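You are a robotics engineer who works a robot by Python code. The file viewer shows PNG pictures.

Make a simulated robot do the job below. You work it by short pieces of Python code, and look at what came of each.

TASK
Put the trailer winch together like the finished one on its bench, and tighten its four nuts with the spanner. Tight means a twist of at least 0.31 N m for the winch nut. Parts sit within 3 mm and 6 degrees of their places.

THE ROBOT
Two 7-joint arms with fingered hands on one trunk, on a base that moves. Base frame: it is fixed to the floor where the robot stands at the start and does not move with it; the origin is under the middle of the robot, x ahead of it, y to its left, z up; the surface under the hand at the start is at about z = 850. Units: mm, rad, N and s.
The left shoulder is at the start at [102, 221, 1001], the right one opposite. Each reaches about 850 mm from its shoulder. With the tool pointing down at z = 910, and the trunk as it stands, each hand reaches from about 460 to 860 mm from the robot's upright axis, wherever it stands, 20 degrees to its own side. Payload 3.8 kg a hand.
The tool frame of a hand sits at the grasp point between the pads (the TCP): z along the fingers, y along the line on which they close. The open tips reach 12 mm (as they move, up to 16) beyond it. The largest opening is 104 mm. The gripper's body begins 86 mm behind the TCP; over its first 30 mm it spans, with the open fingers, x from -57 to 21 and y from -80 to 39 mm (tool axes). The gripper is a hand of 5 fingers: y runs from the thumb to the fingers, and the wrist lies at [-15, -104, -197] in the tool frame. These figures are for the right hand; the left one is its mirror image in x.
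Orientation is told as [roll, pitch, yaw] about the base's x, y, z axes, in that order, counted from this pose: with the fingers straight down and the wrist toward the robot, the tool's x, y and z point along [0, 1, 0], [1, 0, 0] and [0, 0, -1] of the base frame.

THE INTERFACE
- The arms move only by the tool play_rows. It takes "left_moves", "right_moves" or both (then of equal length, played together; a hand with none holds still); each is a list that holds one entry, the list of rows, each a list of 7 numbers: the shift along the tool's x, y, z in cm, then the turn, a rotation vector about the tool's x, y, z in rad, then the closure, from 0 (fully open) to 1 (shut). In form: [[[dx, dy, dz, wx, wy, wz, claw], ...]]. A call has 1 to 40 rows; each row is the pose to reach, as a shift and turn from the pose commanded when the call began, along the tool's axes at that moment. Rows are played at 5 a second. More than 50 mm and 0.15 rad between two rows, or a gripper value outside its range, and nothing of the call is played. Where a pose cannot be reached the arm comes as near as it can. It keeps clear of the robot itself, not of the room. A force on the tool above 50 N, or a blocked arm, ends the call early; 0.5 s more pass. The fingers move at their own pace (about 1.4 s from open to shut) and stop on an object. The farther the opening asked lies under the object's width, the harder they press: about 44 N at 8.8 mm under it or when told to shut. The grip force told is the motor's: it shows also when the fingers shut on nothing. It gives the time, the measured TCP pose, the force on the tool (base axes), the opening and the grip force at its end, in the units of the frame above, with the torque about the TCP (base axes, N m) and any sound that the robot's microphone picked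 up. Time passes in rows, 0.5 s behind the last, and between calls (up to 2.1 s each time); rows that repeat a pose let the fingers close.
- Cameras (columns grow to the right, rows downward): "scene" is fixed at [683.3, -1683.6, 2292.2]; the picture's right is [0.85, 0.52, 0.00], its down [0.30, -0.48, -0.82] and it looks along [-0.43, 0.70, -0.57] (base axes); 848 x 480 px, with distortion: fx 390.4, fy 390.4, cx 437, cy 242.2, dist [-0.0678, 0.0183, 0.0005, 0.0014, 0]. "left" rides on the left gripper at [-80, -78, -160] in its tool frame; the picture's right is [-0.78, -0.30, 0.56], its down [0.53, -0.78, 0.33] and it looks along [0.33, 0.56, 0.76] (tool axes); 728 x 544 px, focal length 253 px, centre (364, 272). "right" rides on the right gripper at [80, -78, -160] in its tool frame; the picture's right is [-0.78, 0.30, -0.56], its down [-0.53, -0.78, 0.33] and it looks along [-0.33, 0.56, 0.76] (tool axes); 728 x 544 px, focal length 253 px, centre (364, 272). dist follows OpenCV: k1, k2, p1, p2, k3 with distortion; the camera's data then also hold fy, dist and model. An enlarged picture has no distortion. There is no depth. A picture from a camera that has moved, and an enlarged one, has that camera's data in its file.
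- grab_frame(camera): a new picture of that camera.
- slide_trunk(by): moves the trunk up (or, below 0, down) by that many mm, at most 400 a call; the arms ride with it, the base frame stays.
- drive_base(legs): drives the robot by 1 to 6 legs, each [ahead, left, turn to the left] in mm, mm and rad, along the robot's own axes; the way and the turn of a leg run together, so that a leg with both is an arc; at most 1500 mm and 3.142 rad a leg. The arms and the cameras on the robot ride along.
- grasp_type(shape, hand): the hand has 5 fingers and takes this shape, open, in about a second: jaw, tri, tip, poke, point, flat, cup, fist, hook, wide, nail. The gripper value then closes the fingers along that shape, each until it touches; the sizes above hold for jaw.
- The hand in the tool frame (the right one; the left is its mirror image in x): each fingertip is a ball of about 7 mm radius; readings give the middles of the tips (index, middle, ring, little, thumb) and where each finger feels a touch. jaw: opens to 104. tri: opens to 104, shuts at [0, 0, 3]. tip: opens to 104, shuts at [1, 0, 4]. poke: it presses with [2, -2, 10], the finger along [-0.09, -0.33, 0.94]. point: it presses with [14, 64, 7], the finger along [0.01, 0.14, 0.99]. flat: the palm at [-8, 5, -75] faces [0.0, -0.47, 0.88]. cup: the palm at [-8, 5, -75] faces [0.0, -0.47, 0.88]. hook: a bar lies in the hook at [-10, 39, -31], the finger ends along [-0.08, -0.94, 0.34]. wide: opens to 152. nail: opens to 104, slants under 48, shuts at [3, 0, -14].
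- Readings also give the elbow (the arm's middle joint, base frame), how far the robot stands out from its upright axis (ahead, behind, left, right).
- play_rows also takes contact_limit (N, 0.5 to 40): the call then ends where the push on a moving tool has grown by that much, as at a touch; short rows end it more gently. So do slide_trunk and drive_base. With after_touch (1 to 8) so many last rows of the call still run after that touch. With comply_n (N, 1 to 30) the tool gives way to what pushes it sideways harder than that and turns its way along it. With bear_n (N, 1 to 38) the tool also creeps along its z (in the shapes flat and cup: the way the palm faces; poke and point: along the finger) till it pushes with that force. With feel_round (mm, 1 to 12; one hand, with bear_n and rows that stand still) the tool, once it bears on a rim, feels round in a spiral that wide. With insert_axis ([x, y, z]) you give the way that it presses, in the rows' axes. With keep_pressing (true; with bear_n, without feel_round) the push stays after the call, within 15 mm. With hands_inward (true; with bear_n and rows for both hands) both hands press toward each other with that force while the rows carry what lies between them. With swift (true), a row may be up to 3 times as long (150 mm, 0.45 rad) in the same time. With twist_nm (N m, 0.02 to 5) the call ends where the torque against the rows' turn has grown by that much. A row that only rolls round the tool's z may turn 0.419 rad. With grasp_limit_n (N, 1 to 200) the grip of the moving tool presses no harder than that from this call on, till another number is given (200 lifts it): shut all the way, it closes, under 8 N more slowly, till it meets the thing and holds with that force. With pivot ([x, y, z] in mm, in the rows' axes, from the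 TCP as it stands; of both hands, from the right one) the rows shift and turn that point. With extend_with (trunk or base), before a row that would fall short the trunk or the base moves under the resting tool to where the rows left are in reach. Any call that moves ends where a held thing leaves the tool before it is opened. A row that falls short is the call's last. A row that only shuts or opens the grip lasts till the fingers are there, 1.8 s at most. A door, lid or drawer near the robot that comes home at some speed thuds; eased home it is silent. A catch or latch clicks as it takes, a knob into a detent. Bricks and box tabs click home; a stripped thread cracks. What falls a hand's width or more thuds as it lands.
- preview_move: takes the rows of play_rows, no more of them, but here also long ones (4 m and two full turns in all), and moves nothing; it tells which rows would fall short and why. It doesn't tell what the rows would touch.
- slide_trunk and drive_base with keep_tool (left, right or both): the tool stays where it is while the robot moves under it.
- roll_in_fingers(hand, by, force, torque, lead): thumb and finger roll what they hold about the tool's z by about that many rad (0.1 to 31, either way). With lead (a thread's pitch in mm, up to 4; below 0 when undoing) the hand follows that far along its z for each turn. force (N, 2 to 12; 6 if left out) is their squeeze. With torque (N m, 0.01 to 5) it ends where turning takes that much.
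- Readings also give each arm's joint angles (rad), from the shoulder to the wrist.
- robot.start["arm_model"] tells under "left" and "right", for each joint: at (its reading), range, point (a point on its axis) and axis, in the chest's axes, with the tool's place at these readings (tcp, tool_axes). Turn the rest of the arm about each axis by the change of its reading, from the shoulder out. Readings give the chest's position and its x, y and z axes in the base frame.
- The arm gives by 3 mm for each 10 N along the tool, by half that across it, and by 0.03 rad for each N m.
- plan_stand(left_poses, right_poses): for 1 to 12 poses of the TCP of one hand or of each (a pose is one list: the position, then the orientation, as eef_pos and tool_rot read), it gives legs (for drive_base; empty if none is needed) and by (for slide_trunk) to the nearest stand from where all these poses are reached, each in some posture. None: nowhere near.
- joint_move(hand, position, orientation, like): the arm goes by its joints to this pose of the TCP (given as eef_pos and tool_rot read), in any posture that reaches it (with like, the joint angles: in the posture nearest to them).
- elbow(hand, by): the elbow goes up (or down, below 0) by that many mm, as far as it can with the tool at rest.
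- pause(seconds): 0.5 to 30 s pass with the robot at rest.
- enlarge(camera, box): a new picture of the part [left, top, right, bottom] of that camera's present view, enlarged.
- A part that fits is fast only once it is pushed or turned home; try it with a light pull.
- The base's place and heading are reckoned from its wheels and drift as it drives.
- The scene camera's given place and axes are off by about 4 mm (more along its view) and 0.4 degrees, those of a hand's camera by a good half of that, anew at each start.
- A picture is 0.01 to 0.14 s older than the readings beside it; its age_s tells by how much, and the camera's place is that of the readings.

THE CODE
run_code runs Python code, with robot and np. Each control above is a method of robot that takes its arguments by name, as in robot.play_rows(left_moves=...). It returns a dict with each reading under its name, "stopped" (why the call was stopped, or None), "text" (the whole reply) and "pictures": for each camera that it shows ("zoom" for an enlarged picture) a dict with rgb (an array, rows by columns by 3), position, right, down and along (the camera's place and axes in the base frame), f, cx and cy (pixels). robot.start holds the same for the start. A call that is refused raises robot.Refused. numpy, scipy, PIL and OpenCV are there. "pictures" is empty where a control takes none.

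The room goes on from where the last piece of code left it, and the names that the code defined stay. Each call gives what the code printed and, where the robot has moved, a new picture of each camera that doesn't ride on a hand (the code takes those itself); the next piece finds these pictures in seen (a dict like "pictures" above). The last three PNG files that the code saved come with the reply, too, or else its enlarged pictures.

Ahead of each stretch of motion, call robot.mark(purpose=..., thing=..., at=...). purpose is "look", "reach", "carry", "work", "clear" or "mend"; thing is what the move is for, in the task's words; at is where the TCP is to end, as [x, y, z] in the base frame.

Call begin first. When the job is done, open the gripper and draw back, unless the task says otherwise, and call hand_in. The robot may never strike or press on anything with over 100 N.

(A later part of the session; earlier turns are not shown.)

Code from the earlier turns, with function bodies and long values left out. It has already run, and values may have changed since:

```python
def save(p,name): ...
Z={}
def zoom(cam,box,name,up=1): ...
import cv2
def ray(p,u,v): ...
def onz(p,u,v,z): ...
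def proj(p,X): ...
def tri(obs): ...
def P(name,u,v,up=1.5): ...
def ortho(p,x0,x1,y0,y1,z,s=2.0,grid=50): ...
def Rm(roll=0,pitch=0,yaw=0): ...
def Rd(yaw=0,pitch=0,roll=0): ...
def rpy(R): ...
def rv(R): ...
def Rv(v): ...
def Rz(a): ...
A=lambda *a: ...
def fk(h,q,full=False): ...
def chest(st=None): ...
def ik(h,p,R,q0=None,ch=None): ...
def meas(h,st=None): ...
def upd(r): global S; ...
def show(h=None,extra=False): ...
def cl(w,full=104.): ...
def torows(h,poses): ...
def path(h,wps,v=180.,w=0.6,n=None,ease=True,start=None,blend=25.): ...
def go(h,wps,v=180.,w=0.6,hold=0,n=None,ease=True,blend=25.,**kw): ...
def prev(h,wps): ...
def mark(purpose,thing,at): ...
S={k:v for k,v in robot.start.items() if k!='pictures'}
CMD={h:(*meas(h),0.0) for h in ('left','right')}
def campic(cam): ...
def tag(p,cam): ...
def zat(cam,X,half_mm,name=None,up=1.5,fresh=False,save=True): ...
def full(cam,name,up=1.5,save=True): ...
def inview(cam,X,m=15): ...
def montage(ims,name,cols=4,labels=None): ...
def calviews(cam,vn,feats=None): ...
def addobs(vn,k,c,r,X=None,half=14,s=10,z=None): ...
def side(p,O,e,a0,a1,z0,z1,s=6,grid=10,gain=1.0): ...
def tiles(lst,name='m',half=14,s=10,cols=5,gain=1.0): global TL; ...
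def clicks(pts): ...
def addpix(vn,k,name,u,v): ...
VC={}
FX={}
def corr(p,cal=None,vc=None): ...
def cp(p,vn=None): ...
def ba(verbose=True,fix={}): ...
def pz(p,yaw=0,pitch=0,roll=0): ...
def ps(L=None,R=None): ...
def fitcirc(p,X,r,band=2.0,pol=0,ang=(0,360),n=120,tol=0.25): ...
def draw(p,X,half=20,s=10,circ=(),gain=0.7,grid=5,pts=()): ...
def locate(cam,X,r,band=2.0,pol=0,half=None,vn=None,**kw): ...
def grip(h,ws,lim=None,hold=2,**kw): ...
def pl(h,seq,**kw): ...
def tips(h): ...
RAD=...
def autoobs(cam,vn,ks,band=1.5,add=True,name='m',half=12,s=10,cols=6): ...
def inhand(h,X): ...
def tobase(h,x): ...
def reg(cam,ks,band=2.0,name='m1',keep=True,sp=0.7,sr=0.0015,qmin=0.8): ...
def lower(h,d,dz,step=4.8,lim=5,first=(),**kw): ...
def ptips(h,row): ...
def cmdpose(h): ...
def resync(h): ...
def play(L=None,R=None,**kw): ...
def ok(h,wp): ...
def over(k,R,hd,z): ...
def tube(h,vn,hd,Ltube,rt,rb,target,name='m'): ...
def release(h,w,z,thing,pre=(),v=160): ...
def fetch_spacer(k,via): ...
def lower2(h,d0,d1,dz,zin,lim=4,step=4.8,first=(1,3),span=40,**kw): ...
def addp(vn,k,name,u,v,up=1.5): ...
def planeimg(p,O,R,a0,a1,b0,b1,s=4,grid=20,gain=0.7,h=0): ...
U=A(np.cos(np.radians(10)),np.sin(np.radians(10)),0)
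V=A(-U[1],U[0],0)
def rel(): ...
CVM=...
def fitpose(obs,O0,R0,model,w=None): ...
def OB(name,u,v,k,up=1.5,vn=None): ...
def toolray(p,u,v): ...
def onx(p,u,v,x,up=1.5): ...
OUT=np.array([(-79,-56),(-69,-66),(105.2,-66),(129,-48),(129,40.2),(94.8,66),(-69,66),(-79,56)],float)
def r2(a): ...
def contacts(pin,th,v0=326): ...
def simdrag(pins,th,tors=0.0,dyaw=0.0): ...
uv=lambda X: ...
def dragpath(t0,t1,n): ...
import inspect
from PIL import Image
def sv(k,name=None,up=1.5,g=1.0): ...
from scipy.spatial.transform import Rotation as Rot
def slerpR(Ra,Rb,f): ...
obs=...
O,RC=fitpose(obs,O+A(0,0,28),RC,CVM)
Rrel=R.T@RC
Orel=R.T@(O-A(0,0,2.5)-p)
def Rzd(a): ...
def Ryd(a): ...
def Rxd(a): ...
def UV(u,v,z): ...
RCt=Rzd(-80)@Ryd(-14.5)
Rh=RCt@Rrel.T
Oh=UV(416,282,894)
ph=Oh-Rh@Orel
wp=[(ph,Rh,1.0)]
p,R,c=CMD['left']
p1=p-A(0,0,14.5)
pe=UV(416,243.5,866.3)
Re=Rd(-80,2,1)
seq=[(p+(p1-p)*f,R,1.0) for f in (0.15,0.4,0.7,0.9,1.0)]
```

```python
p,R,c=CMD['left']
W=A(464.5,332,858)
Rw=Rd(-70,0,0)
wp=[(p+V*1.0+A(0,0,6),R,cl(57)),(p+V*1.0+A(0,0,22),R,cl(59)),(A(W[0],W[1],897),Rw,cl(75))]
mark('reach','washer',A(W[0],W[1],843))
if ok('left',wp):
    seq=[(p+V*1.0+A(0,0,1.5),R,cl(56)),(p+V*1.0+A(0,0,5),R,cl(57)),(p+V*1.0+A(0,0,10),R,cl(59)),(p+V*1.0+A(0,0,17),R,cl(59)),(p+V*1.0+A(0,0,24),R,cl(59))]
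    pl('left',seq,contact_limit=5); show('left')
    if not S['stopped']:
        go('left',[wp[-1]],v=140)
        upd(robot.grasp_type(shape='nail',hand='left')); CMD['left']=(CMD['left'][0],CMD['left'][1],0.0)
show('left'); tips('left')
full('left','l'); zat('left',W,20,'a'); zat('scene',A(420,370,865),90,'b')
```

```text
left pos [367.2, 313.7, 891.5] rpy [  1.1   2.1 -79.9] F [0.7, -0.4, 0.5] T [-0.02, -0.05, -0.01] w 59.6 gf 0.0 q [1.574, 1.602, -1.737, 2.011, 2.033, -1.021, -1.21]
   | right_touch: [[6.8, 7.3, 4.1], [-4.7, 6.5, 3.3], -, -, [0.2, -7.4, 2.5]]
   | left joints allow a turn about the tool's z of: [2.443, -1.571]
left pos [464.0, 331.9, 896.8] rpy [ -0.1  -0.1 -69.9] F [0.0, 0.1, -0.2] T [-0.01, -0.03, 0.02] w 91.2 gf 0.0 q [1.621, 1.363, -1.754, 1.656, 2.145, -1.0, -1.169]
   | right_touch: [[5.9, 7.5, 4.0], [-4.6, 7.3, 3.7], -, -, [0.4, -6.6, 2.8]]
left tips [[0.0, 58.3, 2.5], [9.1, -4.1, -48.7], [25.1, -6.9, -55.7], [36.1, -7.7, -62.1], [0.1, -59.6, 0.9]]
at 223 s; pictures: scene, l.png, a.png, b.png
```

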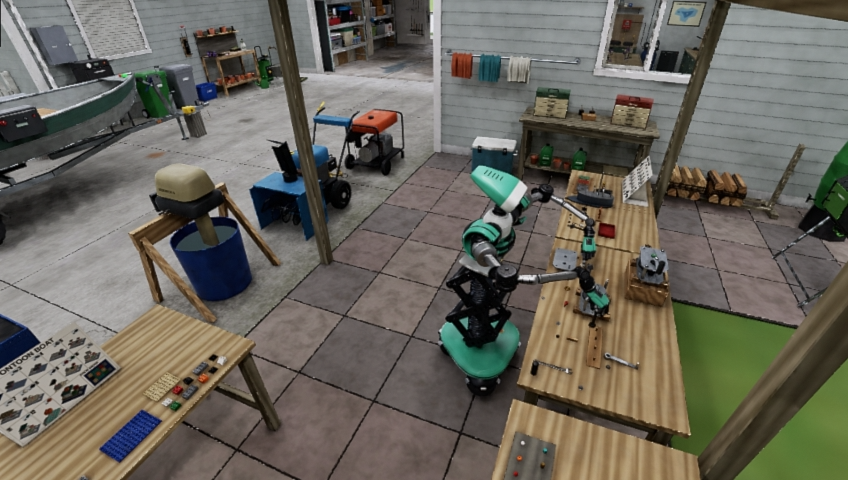

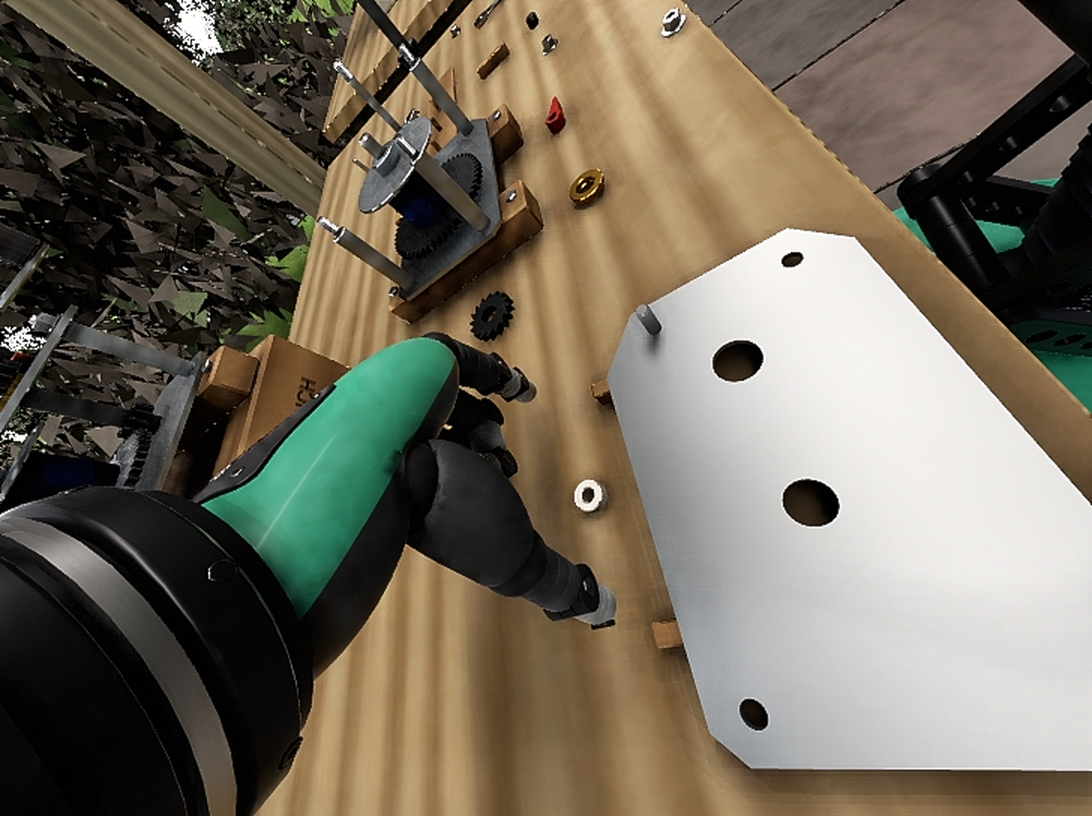

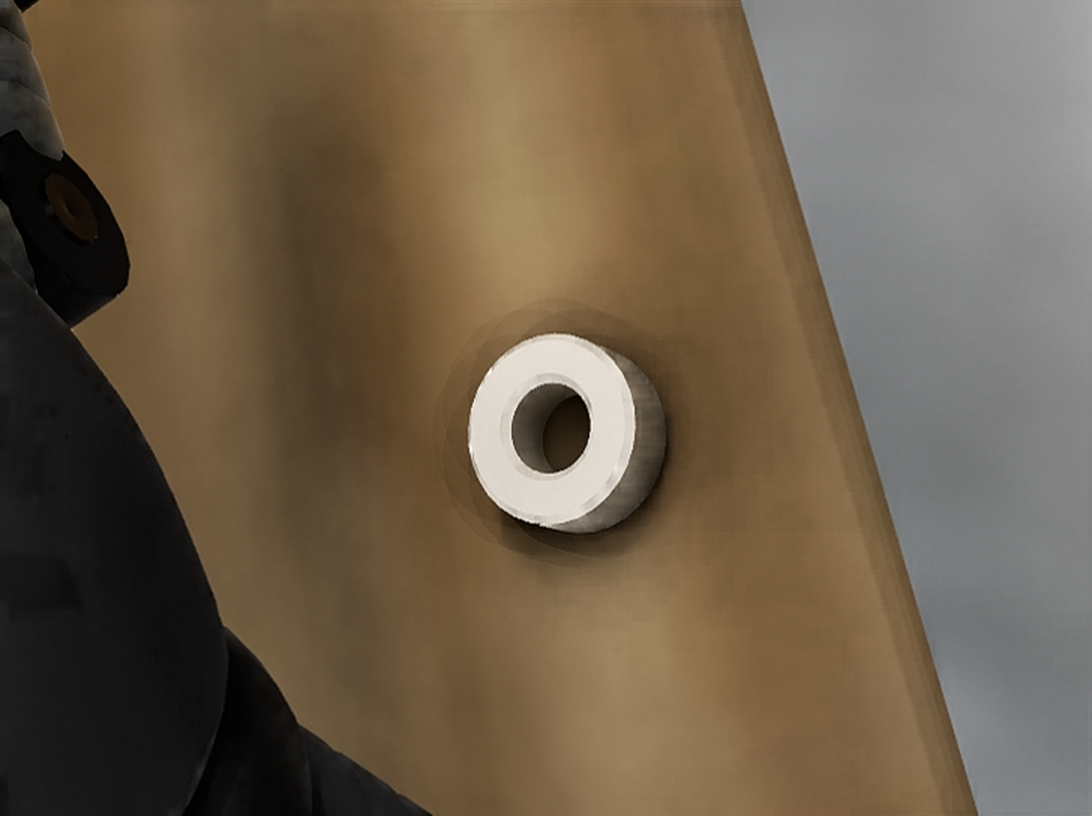

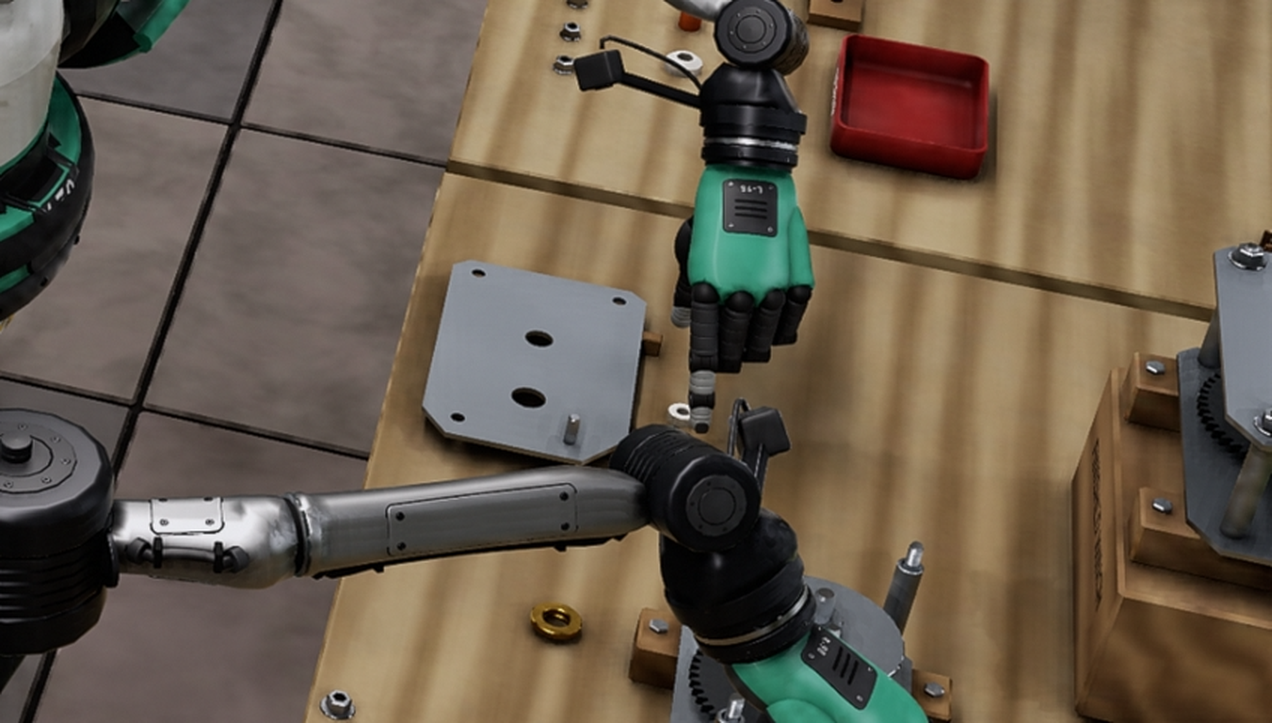

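```python
za=cp(Z['a'])
X,res=tri([(za,(552+.5)/1.5-.5,(428+.5)/1.5-.5),(cp(Z['b']),(682+.5)/1.5-.5,(410.5+.5)/1.5-.5)]); print(X,res)
for zt in (859,861,862.5):
    C,rr,q=fitcirc(za,onz(za,367.8,285.2,zt),9,1.2); Ci,ri,qi=fitcirc(za,C,4.25,0.6); print(zt,C.round(2),rr,q,Ci.round(2),ri,qi)
d=za['position']-C; az=np.degrees(np.arctan2(d[1],d[0]))
for zb in (851,852,853,854,855):
    Cb,r2,q=fitcirc(za,A(C[0],C[1],zb),9,1.5,ang=(az-60,az+60)); print(zb,Cb.round(2),round(r2,2),round(q,2))
sv('l2p',g=0.55); sv('l2r',g=0.6); sv('l2d',g=0.55)
print(RAD)
```

```text
[463.618 335.227 859.601] [0.54 0.54]
859 [463.61 334.87 859.  ] 8.997160050081863 0.9916666666666667 [463.57 334.87 859.  ] 4.2639187384617125 1.0
861 [462.57 335.31 861.  ] 8.908020591211013 0.9916666666666667 [462.54 335.32 861.  ] 4.21591031067244 1.0
862.5 [461.79 335.64 862.5 ] 8.83937331320258 0.9916666666666667 [461.75 335.65 862.5 ] 4.182878830120467 1.0
851 [463.43 335.31 851.  ] 8.72 0.8
852 [461.87 335.59 852.  ] 7.43 0.85
853 [461.86 335.82 853.  ] 7.95 0.62
854 [462.84 335.16 854.  ] 8.9 0.93
855 [462.   335.53 855.  ] 8.6 0.94
{'studA': 2.97, 'studB': 2.97, 'studC': 2.97, 'pin': 2.97, 'axle': 4.3, 'spacer1': 6.8, 'spacer2': 6.8, 'spacer3': 6.8, 'pinion': 7.2, 'drum': 7.15, 'disc': 7.15, 'brass': 14.8, 'ratchet': 8.3, 'pawl': 5.14, 'crankhub': 9.2}
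at 223 s; pictures: l2p.png, l2r.png, l2d.png
```

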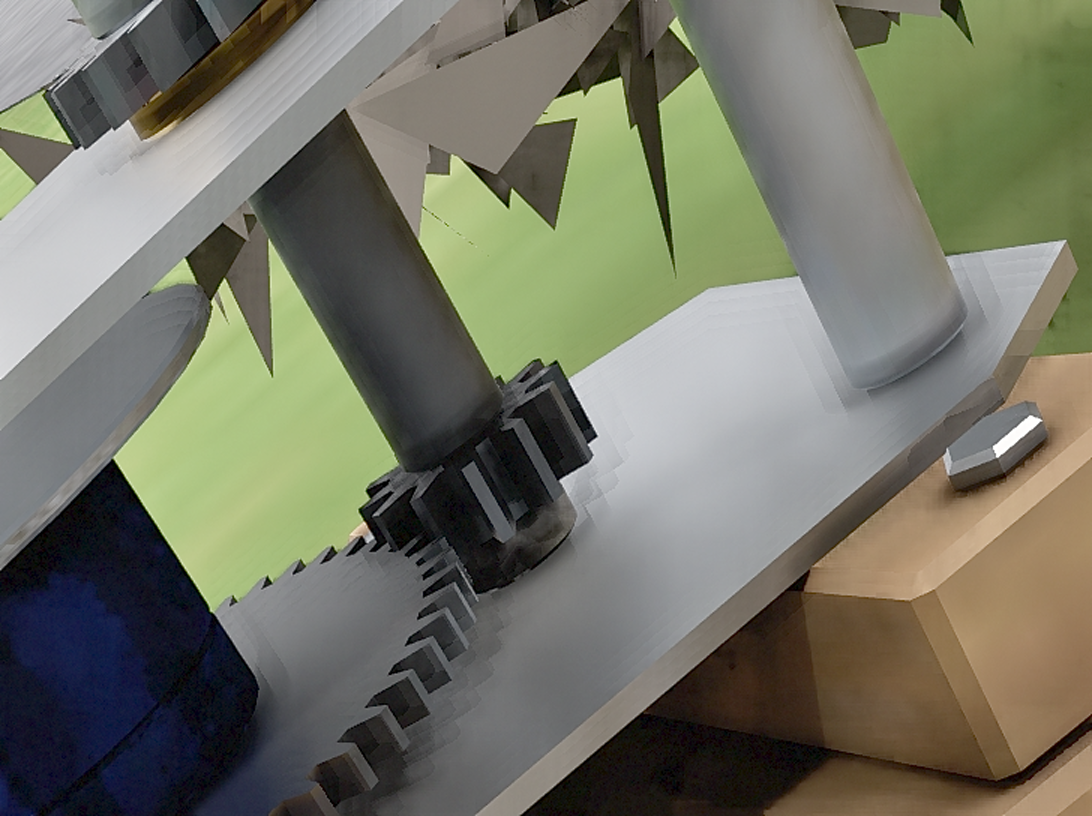

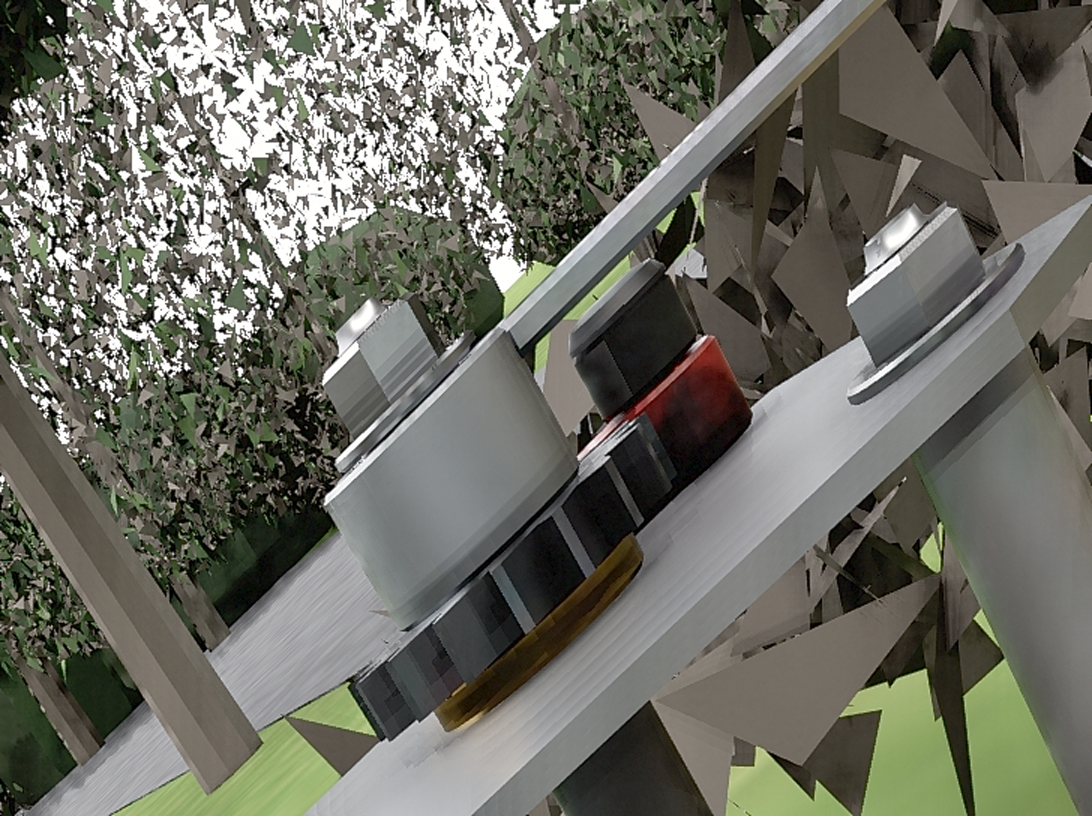

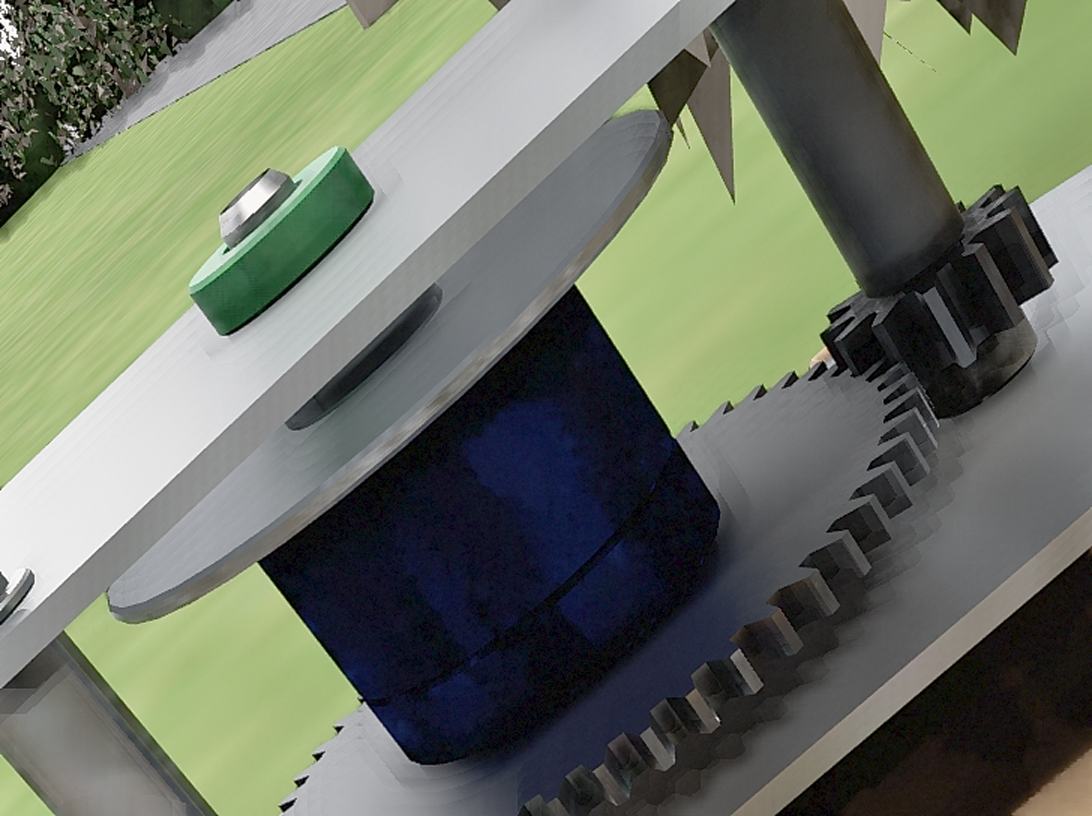

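```python
def nailpick(h,C,R,w,zs=850.0,lim=8,xo=None,force=3,vdesc=40,go_first=True):
    xo=(-2.3 if h=='left' else 2.3) if xo is None else xo
    T=A(C[0],C[1],0)-R@A(xo,-0.3,0); T[2]=zs-7.5+4
    if go_first:
        p,R0,c=CMD[h]; seq=[]
        n=max(6,int(np.ceil((p[2]-T[2])/vdesc*5))+1)
        for i in range(1,n+1):
            f=i/n; fz=0.5-0.5*np.cos(np.pi*f); fx=min(1,fz*2.0)
            q=A(p[0]+(T[0]-p[0])*fx,p[1]+(T[1]-p[1])*fx,p[2]+(T[2]-p[2])*fz)
            seq.append((q,slerpR(R0,R,fx),cl(w+10)))
        pl(h,seq); show(h); tips(h)
    return T
W=A(463.3,335.0,859.5)
print(ok('left',[(A(W[0],W[1],846.5),Rw,cl(28))]))
T=nailpick('left',W,Rw,18,vdesc=30)
za=cp(zat('left',W,22,'a')); C,rr,q=fitcirc(za,W,9,1.5); print(C.round(2),rr,q,inhand('left',C-A(0,0,2.5)).round(1))
```

```text
True
left pos [464.9, 335.2, 845.7] rpy [ -0.2  -0.1 -69.9] F [0.0, -0.7, 0.4] T [0.02, 0.03, 0.0] w 28.2 gf 0.0 q [1.511, 1.312, -1.768, 1.585, 2.182, -0.913, -1.269]
   | right_touch: [[6.4, 7.0, 4.5], [-4.6, 7.0, 3.1], -, -, [-0.1, -7.4, 3.0]]
   | left joints allow a turn about the tool's z of: [2.269, -0.698]
left tips [[-1.9, 21.0, -13.9], [8.9, -3.8, -46.7], [25.3, -6.6, -54.9], [36.1, -7.7, -62.1], [-1.5, -21.7, -15.4]]
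[463.47 334.84 859.5 ] 9.019538920714632 0.9833333333333333 [ -1.5  -0.1 -11.3]
at 227 s; pictures: scene, a.png
```

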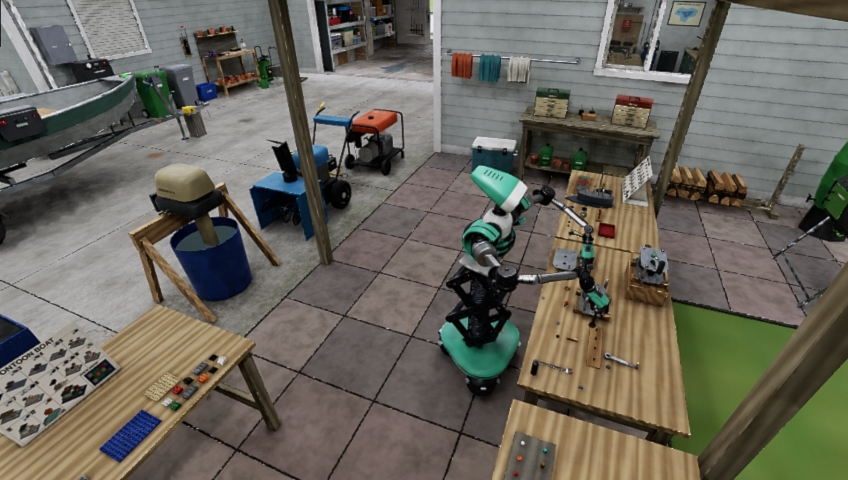

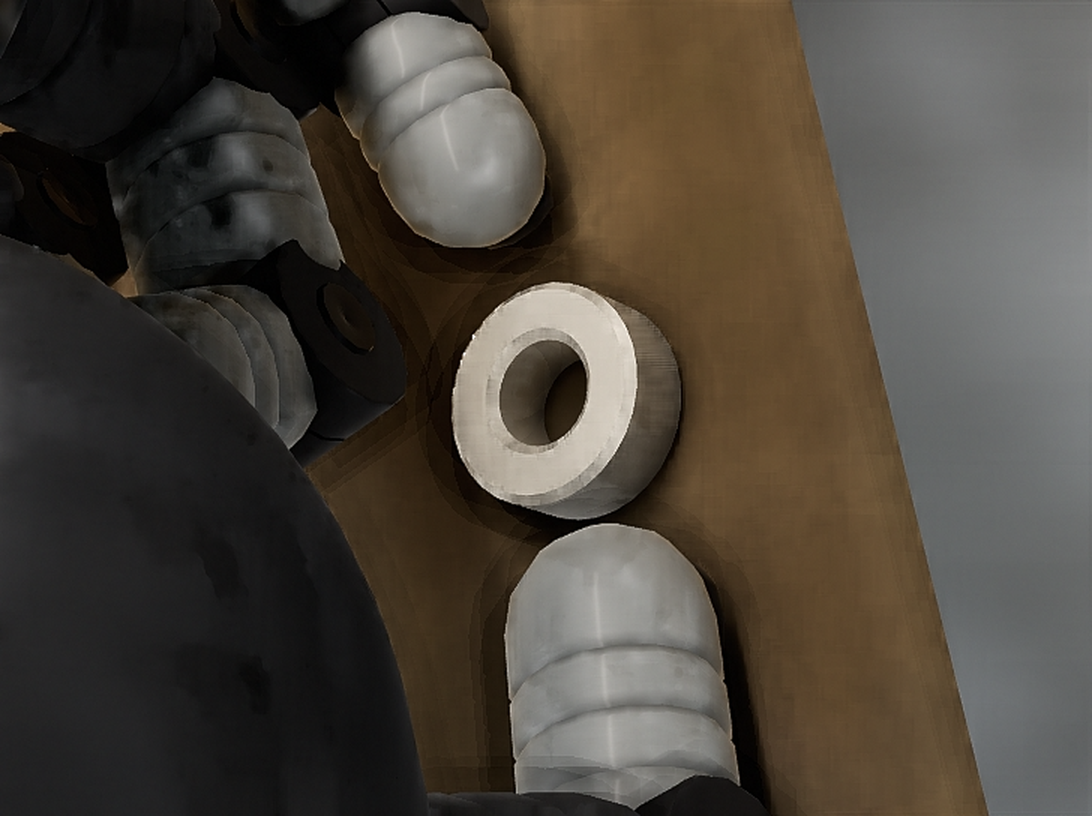

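```python
def nailshut(h,lim=6,force=3,n1=4,n2=5):
    p,R,c=CMD[h]; pl(h,[(p,R,c)]*n1,bear_n=force); show(h)
    p,R,c=CMD[h]; pl(h,[(p,R,1.0)]*n2,bear_n=force,grasp_limit_n=lim); show(h); tips(h)
nailshut('left',6)
p,R,c=CMD['left']
w=S['left_gripper_width']
Rp_=Rd(-45,0,0); tgt=over('pin',Rp_,(-2,0),1012)
mark('carry','washer',tgt-A(0,0,35))
wp=[(p+A(0,0,60),R,1.0),(A(530,200,1012),Rd(-55),1.0),(tgt,Rp_,1.0)]
if 12<w<22 and ok('left',wp+[(tgt-A(0,0,40),Rp_,1.0)]):
    pl('left',[(p+A(0,0,k),R,1.0) for k in (3,9,17,25)]); show('left')
    if not S['stopped']:
        go('left',wp,v=200,hold=1); show('left'); tips('left')
        zat('left',tobase('left',(-2,0,-8)),24,'a'); full('left','l')
```

```text
left pos [466.1, 335.0, 842.8] rpy [ -0.1  -0.2 -69.9] F [-1.3, 0.7, 5.3] T [0.0, -0.03, 0.01] w 28.1 gf 0.0 q [1.501, 1.307, -1.766, 1.576, 2.187, -0.906, -1.279]
   | left_mean force: [-0.02, -0.04, 1.1]
   | left_touch: [[-6.4, 17.1, -6.9], -, -, -, [-1.4, -22.5, -7.5]]
   | right_mean force: [0.13, -0.11, -1.47]
   | right_touch: [[5.7, 6.7, 4.5], [-4.8, 7.2, 3.5], -, -, [0.0, -6.6, 3.5]]
   | left joints allow a turn about the tool's z of: [2.269, -0.698]
left pos [466.3, 335.2, 842.7] rpy [ -0.1  -0.2 -69.9] F [-0.5, -0.7, 3.2] T [-0.09, -0.04, -0.02] w 14.5 gf 6.0 q [1.501, 1.307, -1.766, 1.576, 2.187, -0.906, -1.279]
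   | left_mean force: [0.54, -0.67, 3.13]
   | left_touch: [[-2.7, 12.1, -10.7], -, -, -, [-2.2, -9.2, -12.4]]
   | right_mean force: [-0.35, 0.21, -1.33]
   | right_touch: [[5.1, 6.5, 4.7], [-4.7, 6.8, 2.9], -, -, [0.1, -7.0, 2.7]]
   | left joints allow a turn about the tool's z of: [2.269, -0.698]
left tips [[-2.9, 13.7, -14.3], [9.1, -2.9, -53.0], [25.6, -6.5, -60.3], [35.7, -6.9, -66.0], [-2.4, -14.6, -15.0]]
left pos [466.2, 335.5, 867.5] rpy [ -0.1  -0.1 -69.9] F [-0.1, -0.7, -0.5] T [0.05, -0.02, 0.0] w 13.3 gf 6.4 q [1.536, 1.337, -1.738, 1.614, 2.159, -0.953, -1.227]
   | left_touch: [[-1.4, 8.6, -12.1], -, -, -, [-2.5, -9.3, -12.0]]
   | right_touch: [[6.2, 7.0, 3.1], [-4.7, 7.9, 3.2], -, -, [0.3, -6.9, 3.0]]
   | left joints allow a turn about the tool's z of: [2.269, -3.491]
left pos [611.0, -28.1, 1010.2] rpy [ -0.1   0.  -45. ] F [-0.6, 0.0, 1.2] T [0.0, 0.01, -0.01] w 13.4 gf 6.0 q [1.813, 0.353, -1.71, 1.265, 1.635, -0.885, 0.148]
   | left_touch: [[-0.5, 7.7, -10.7], -, -, -, [-1.2, -8.7, -13.1]]
   | right_touch: [[5.3, 7.4, 3.6], [-4.8, 7.7, 3.0], -, -, [-0.7, -5.9, 2.5]]
   | left joints allow a turn about the tool's z of: [0.873, -1.92]
left tips [[-3.4, 12.4, -14.2], [8.9, -2.3, -58.5], [25.0, -5.9, -66.5], [36.7, -5.3, -71.5], [-1.7, -14.5, -15.3]]
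at 235 s; pictures: scene, a.png, l.png
```

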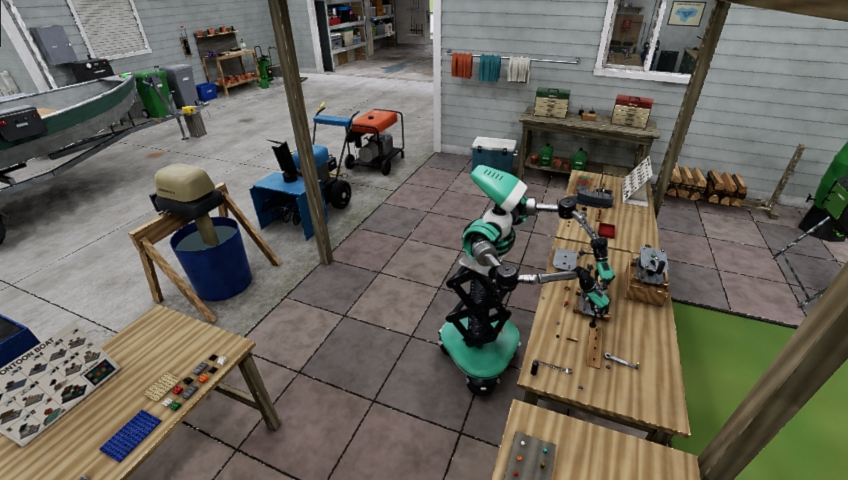

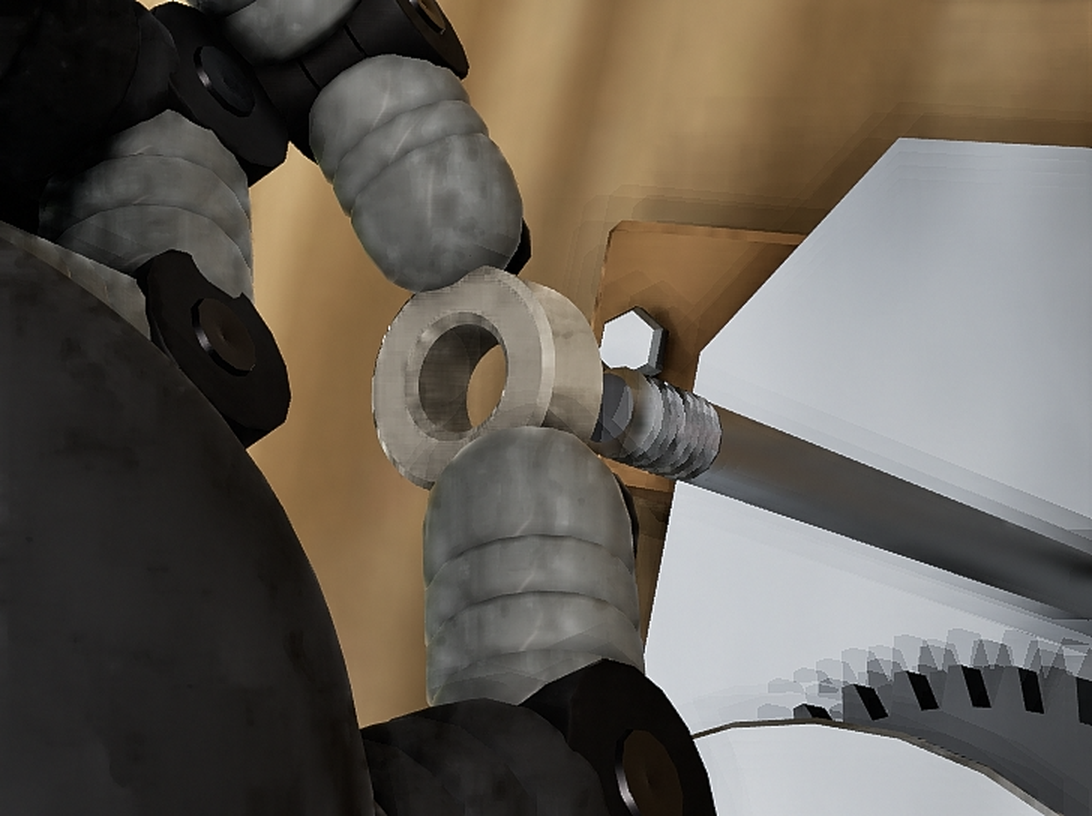

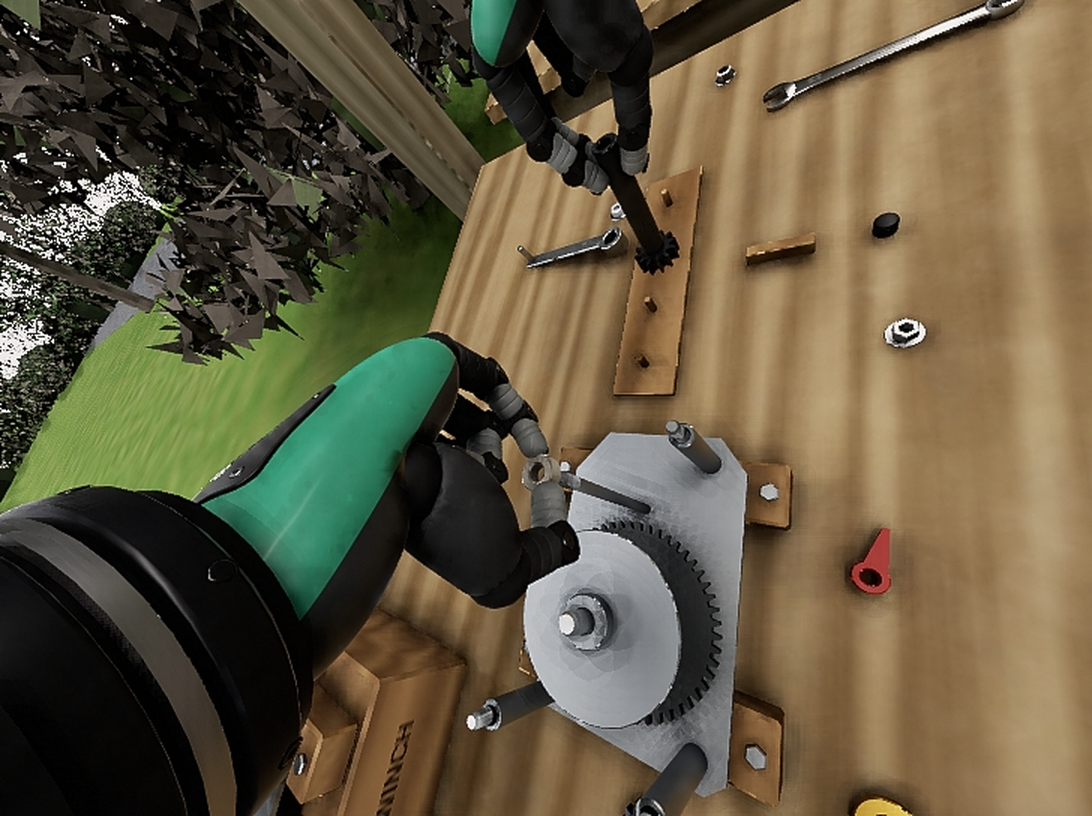

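```python
vn=reg('left',['studC','studA','axle','pin'],name='m1'); print(VC[vn])
za=cp(Z['a'],vn)
H=tobase('left',(-2,-0.5,-14.3))+A(0,0,VC[vn][2])
for dz in (-2,0,2,4):
    Xg=onz(za,(464+.5)/1.5-.5,(376+.5)/1.5-.5,H[2]+dz)
    Ci,ri,qi=fitcirc(za,Xg,4.25,0.4); Co,ro,qo=fitcirc(za,Ci,9.0,0.5)
    print(dz,Ci.round(2),round(ri,2),round(qi,2),Co.round(2),round(ro,2),round(qo,2),'shift',(FX['pin']-Ci)[:2].round(2))
zat('scene',H,40,'b')
```

```text
studC [-0.49  0.08]; studA [-0.26  0.31]; axle [-0.44  0.01]; 
reg L15 3 [ 0.5 -0.  -0.1 -0.5  0.1  0.1] res 0.09
[ 0.461 -0.044 -0.075 -0.     0.     0.   ]
-2 [ 614.7   -29.3  1022.43] 4.45 0.99 [ 614.79  -29.18 1022.43] 9.23 0.81 shift [-4.76 -1.6 ]
0 [ 613.17  -29.31 1024.43] 4.4 0.99 [ 613.29  -29.32 1024.43] 9.04 0.78 shift [-3.23 -1.59]
2 [ 611.65  -29.33 1026.43] 4.33 0.98 [ 611.7   -29.22 1026.43] 8.98 0.81 shift [-1.7  -1.56]
4 [ 610.12  -29.36 1028.43] 4.27 0.98 [ 610.18  -29.24 1028.43] 8.86 0.82 shift [-0.17 -1.53]
at 235 s; pictures: m1.png, b.png
```

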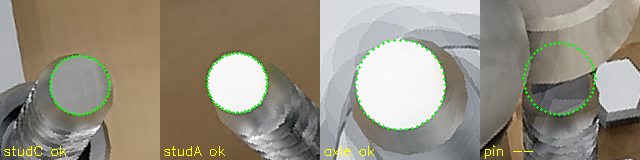

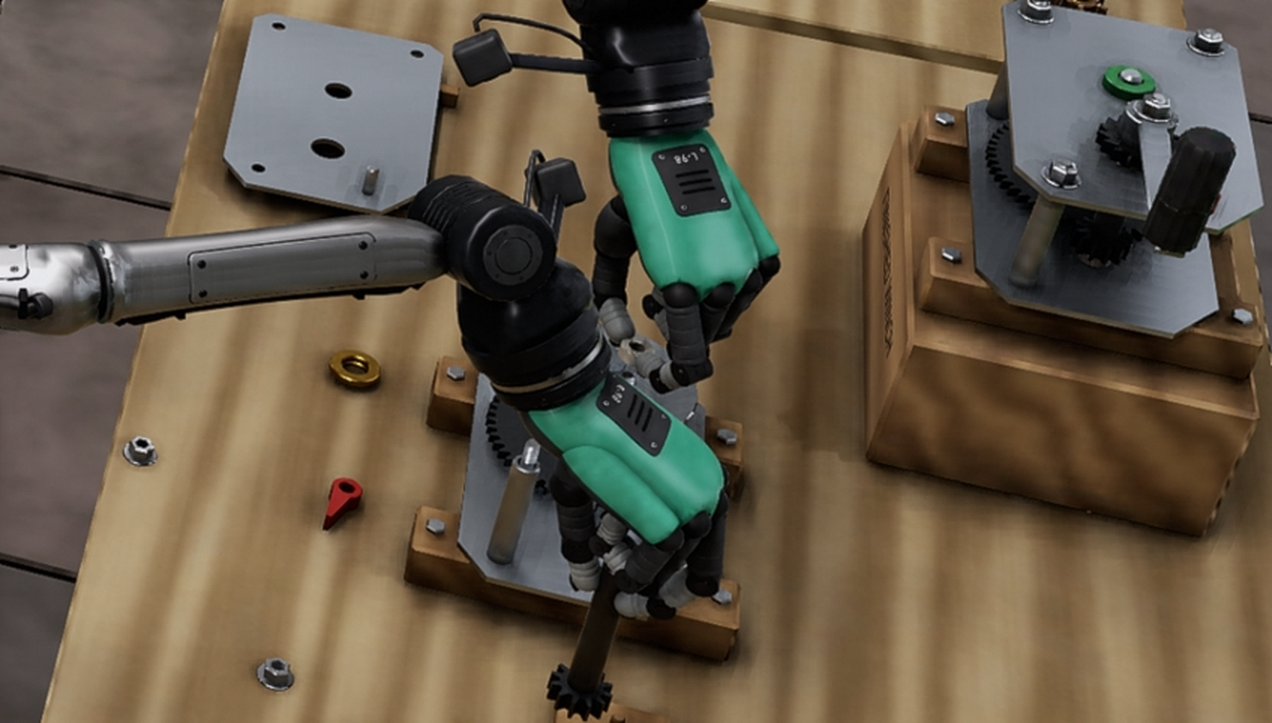

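```python
p0=CMD['left'][0].copy()
lower('left',(-1.0,-1.55),37,step=4,lim=3,first=(1,3))
show('left'); tips('left'); print((CMD['left'][0]-p0).round(1))
zat('left',tobase('left',(-2,0,-8)),28,'a')
```

```text
left pos [610.6, -31.3, 974.4] rpy [  0.   0. -45.] F [0.5, 0.2, 0.0] T [0.01, 0.03, 0.01] w 13.4 gf 6.5 q [1.789, 0.347, -1.766, 1.276, 1.616, -0.813, 0.171]
   | left_touch: [[0.2, 7.6, -10.9], -, -, -, [-0.8, -9.2, -14.0]]
   | right_touch: [[6.0, 6.6, 4.5], [-5.8, 7.0, 3.1], -, -, [0.6, -6.0, 2.4]]
   | left joints allow a turn about the tool's z of: [0.873, -1.92]
left tips [[-3.4, 12.4, -14.2], [8.9, -2.3, -58.5], [25.0, -5.9, -66.5], [36.7, -5.3, -71.5], [-1.7, -14.5, -15.3]]
[ -1.   -1.6 -37. ]
at 237 s; pictures: scene, a.png
```

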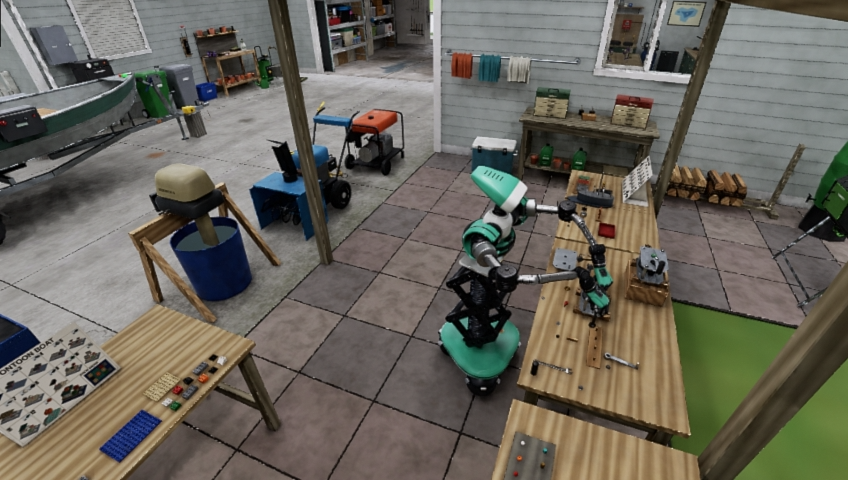

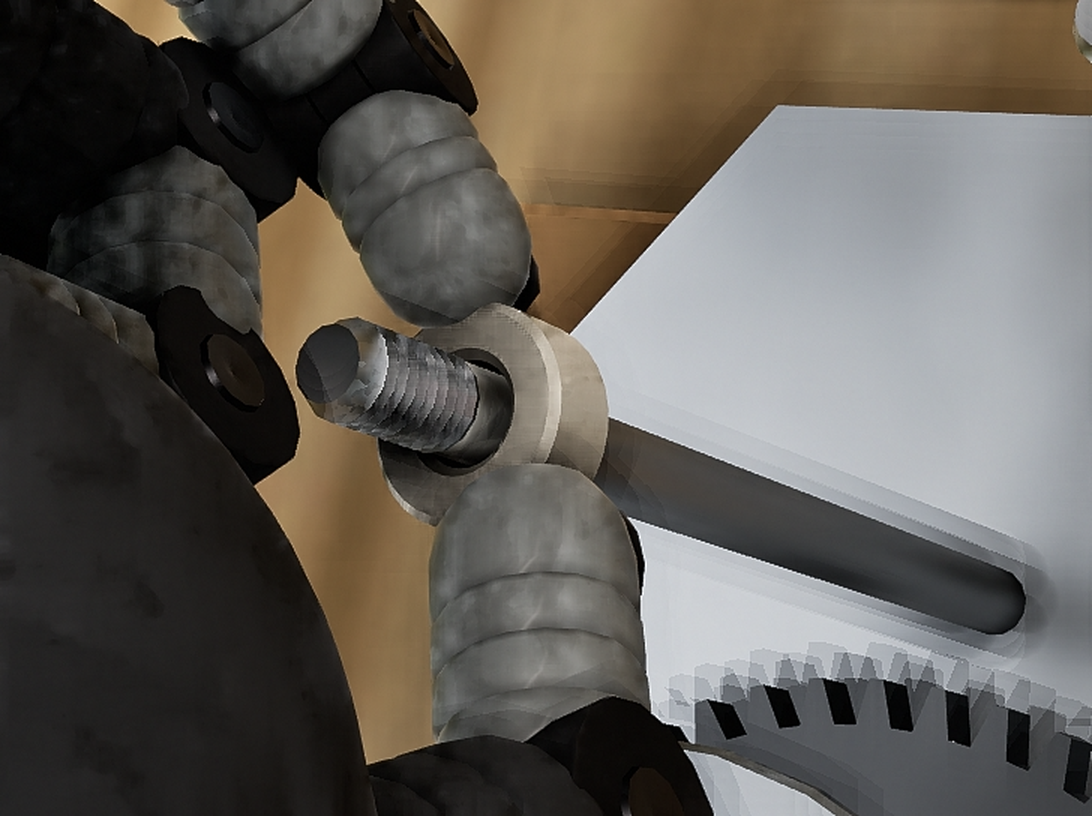

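```python
p,R,c=CMD['left']
mark('clear','washer',p+A(0,0,45))
seq=[(p,R,cl(24)),(p,R,cl(26)),(p,R,cl(26))]+[(p+A(0,0,k),R,cl(28)) for k in (4,13,26,38,45)]
pl('left',seq); show('left'); print([l for l in S['text'].split('\n') if 'sound' in l])
zat('left',A(609.9,-30.9,892),22,'a')
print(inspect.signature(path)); 
```

```text
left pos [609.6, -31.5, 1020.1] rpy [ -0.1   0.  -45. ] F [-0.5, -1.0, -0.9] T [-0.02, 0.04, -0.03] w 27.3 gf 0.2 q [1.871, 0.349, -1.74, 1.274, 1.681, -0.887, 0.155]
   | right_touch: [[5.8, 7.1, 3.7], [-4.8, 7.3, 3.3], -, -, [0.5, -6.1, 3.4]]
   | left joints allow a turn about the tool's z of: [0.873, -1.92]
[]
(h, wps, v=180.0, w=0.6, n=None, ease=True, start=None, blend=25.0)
at 240 s; pictures: scene, a.png
```

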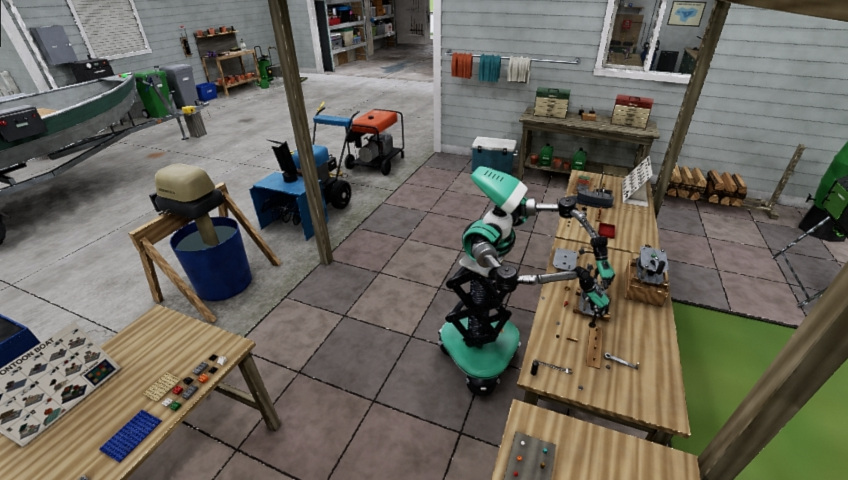

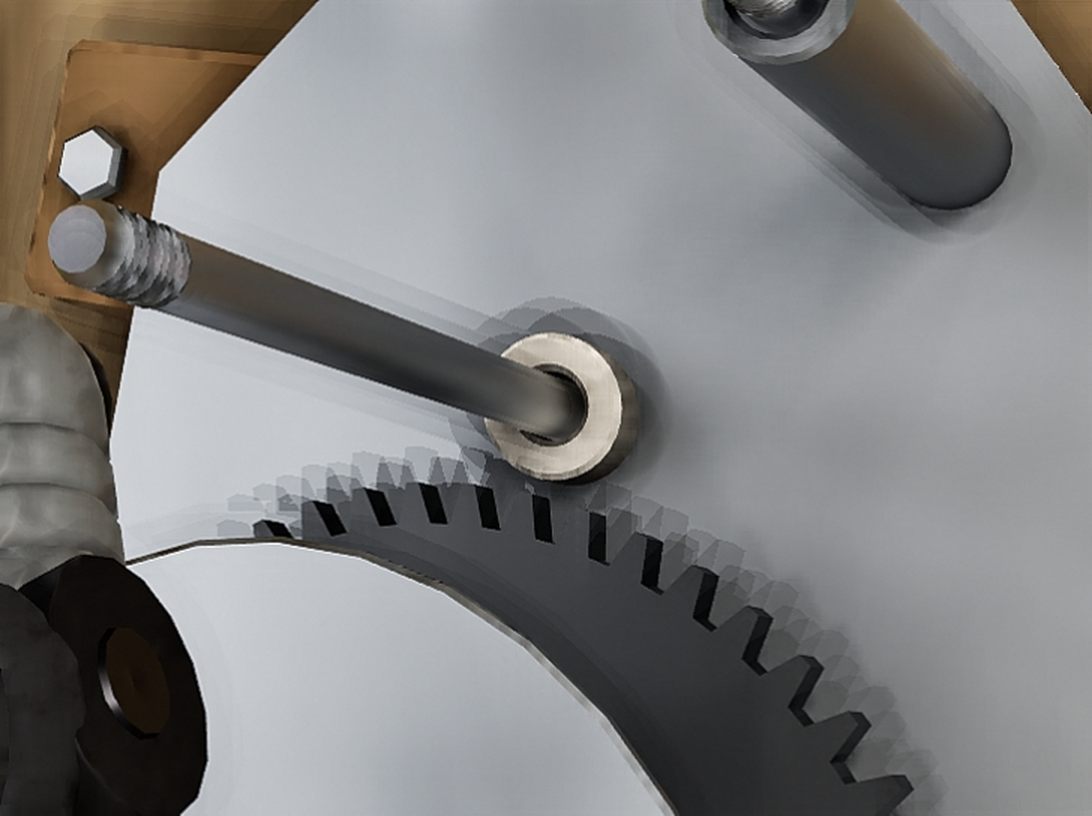

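```python
vn=reg('left',['studC','studA','axle','pin'],name='m1')
ax=FX['axle']; pn=FX['pin']; azp=np.degrees(np.arctan2(pn[1]-ax[1],pn[0]-ax[0])); print(azp,np.hypot(*(pn-ax)[:2]))
def polar(pic,C,z,r0,r1,a0,a1,sr=14,sa=14,gain=0.5,step=5):
    rr=np.arange(r1,r0,-1/sr); aa=np.arange(a0,a1,1/sa); Rg_,Ag=np.meshgrid(rr,np.radians(aa),indexing='ij')
    X=np.stack([C[0]+Rg_*np.cos(Ag),C[1]+Rg_*np.sin(Ag),np.full_like(Ag,z)],-1); q=proj(pic,X).astype(np.float32)
    im=cv2.remap(np.asarray(pic['rgb']).astype(np.uint8),q[...,0],q[...,1],cv2.INTER_CUBIC); im=np.ascontiguousarray((255*(im/255.)**gain).astype(np.uint8))
    for a in np.arange(np.ceil(a0/step)*step,a1,step):
        x=int((a-a0)*sa); cv2.line(im,(x,0),(x,8),(255,0,0),1); cv2.putText(im,'%g'%a,(x-12,20),0,0.4,(255,0,0),1)
    for r in np.arange(np.ceil(r0/5)*5,r1,5):
        y=int((r1-r)*sr); cv2.line(im,(0,y),(8,y),(255,0,0),1); cv2.putText(im,'%g'%r,(10,y+4),0,0.4,(255,0,0),1)
    return im
zg=cp(zat('left',A(585,-5,900),40,'gt',save=False),vn)
ims=[polar(zg,ax,z,48,68,-150,-60) for z in (898,901,904)]
Image.fromarray(np.vstack(ims)).save('m2.png')
ZL={}
for nm,X,hf in (('pawl',A(478,-48,862),25),('nut1',A(487,-203,860),18),('cap',A(511,-290,860),18),('crank',A(800,-295,870),80),('nut3',A(762,-350,860),25),('nut4',A(686,-525,860),25),('span',A(550,-475,855),110),('brass',A(452,79,858),25),('grip',A(484,-548,890),60)):
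    try: ZL[nm]=cp(zat('left',X,hf,'t_'+nm,save=False),vn)
    except Exception as e: print(nm,e)
pr=tobase('right',(0,2,88-7)); zat('left',pr,25,'pl'); zat('right',pr,25,'pr')
```

```text
studC [-0.51 -0.27]; studA [-0.66 -0.03]; axle [-0.67 -0.27]; pin [-0.5  -0.21]; 
reg L16 4 [ 0.6  0.2 -0.1 -0.  -0.1 -0.8] res 0.07
-79.99411573237926 71.17178241164738
at 240 s; pictures: m2.png, pl.png, pr.png
```

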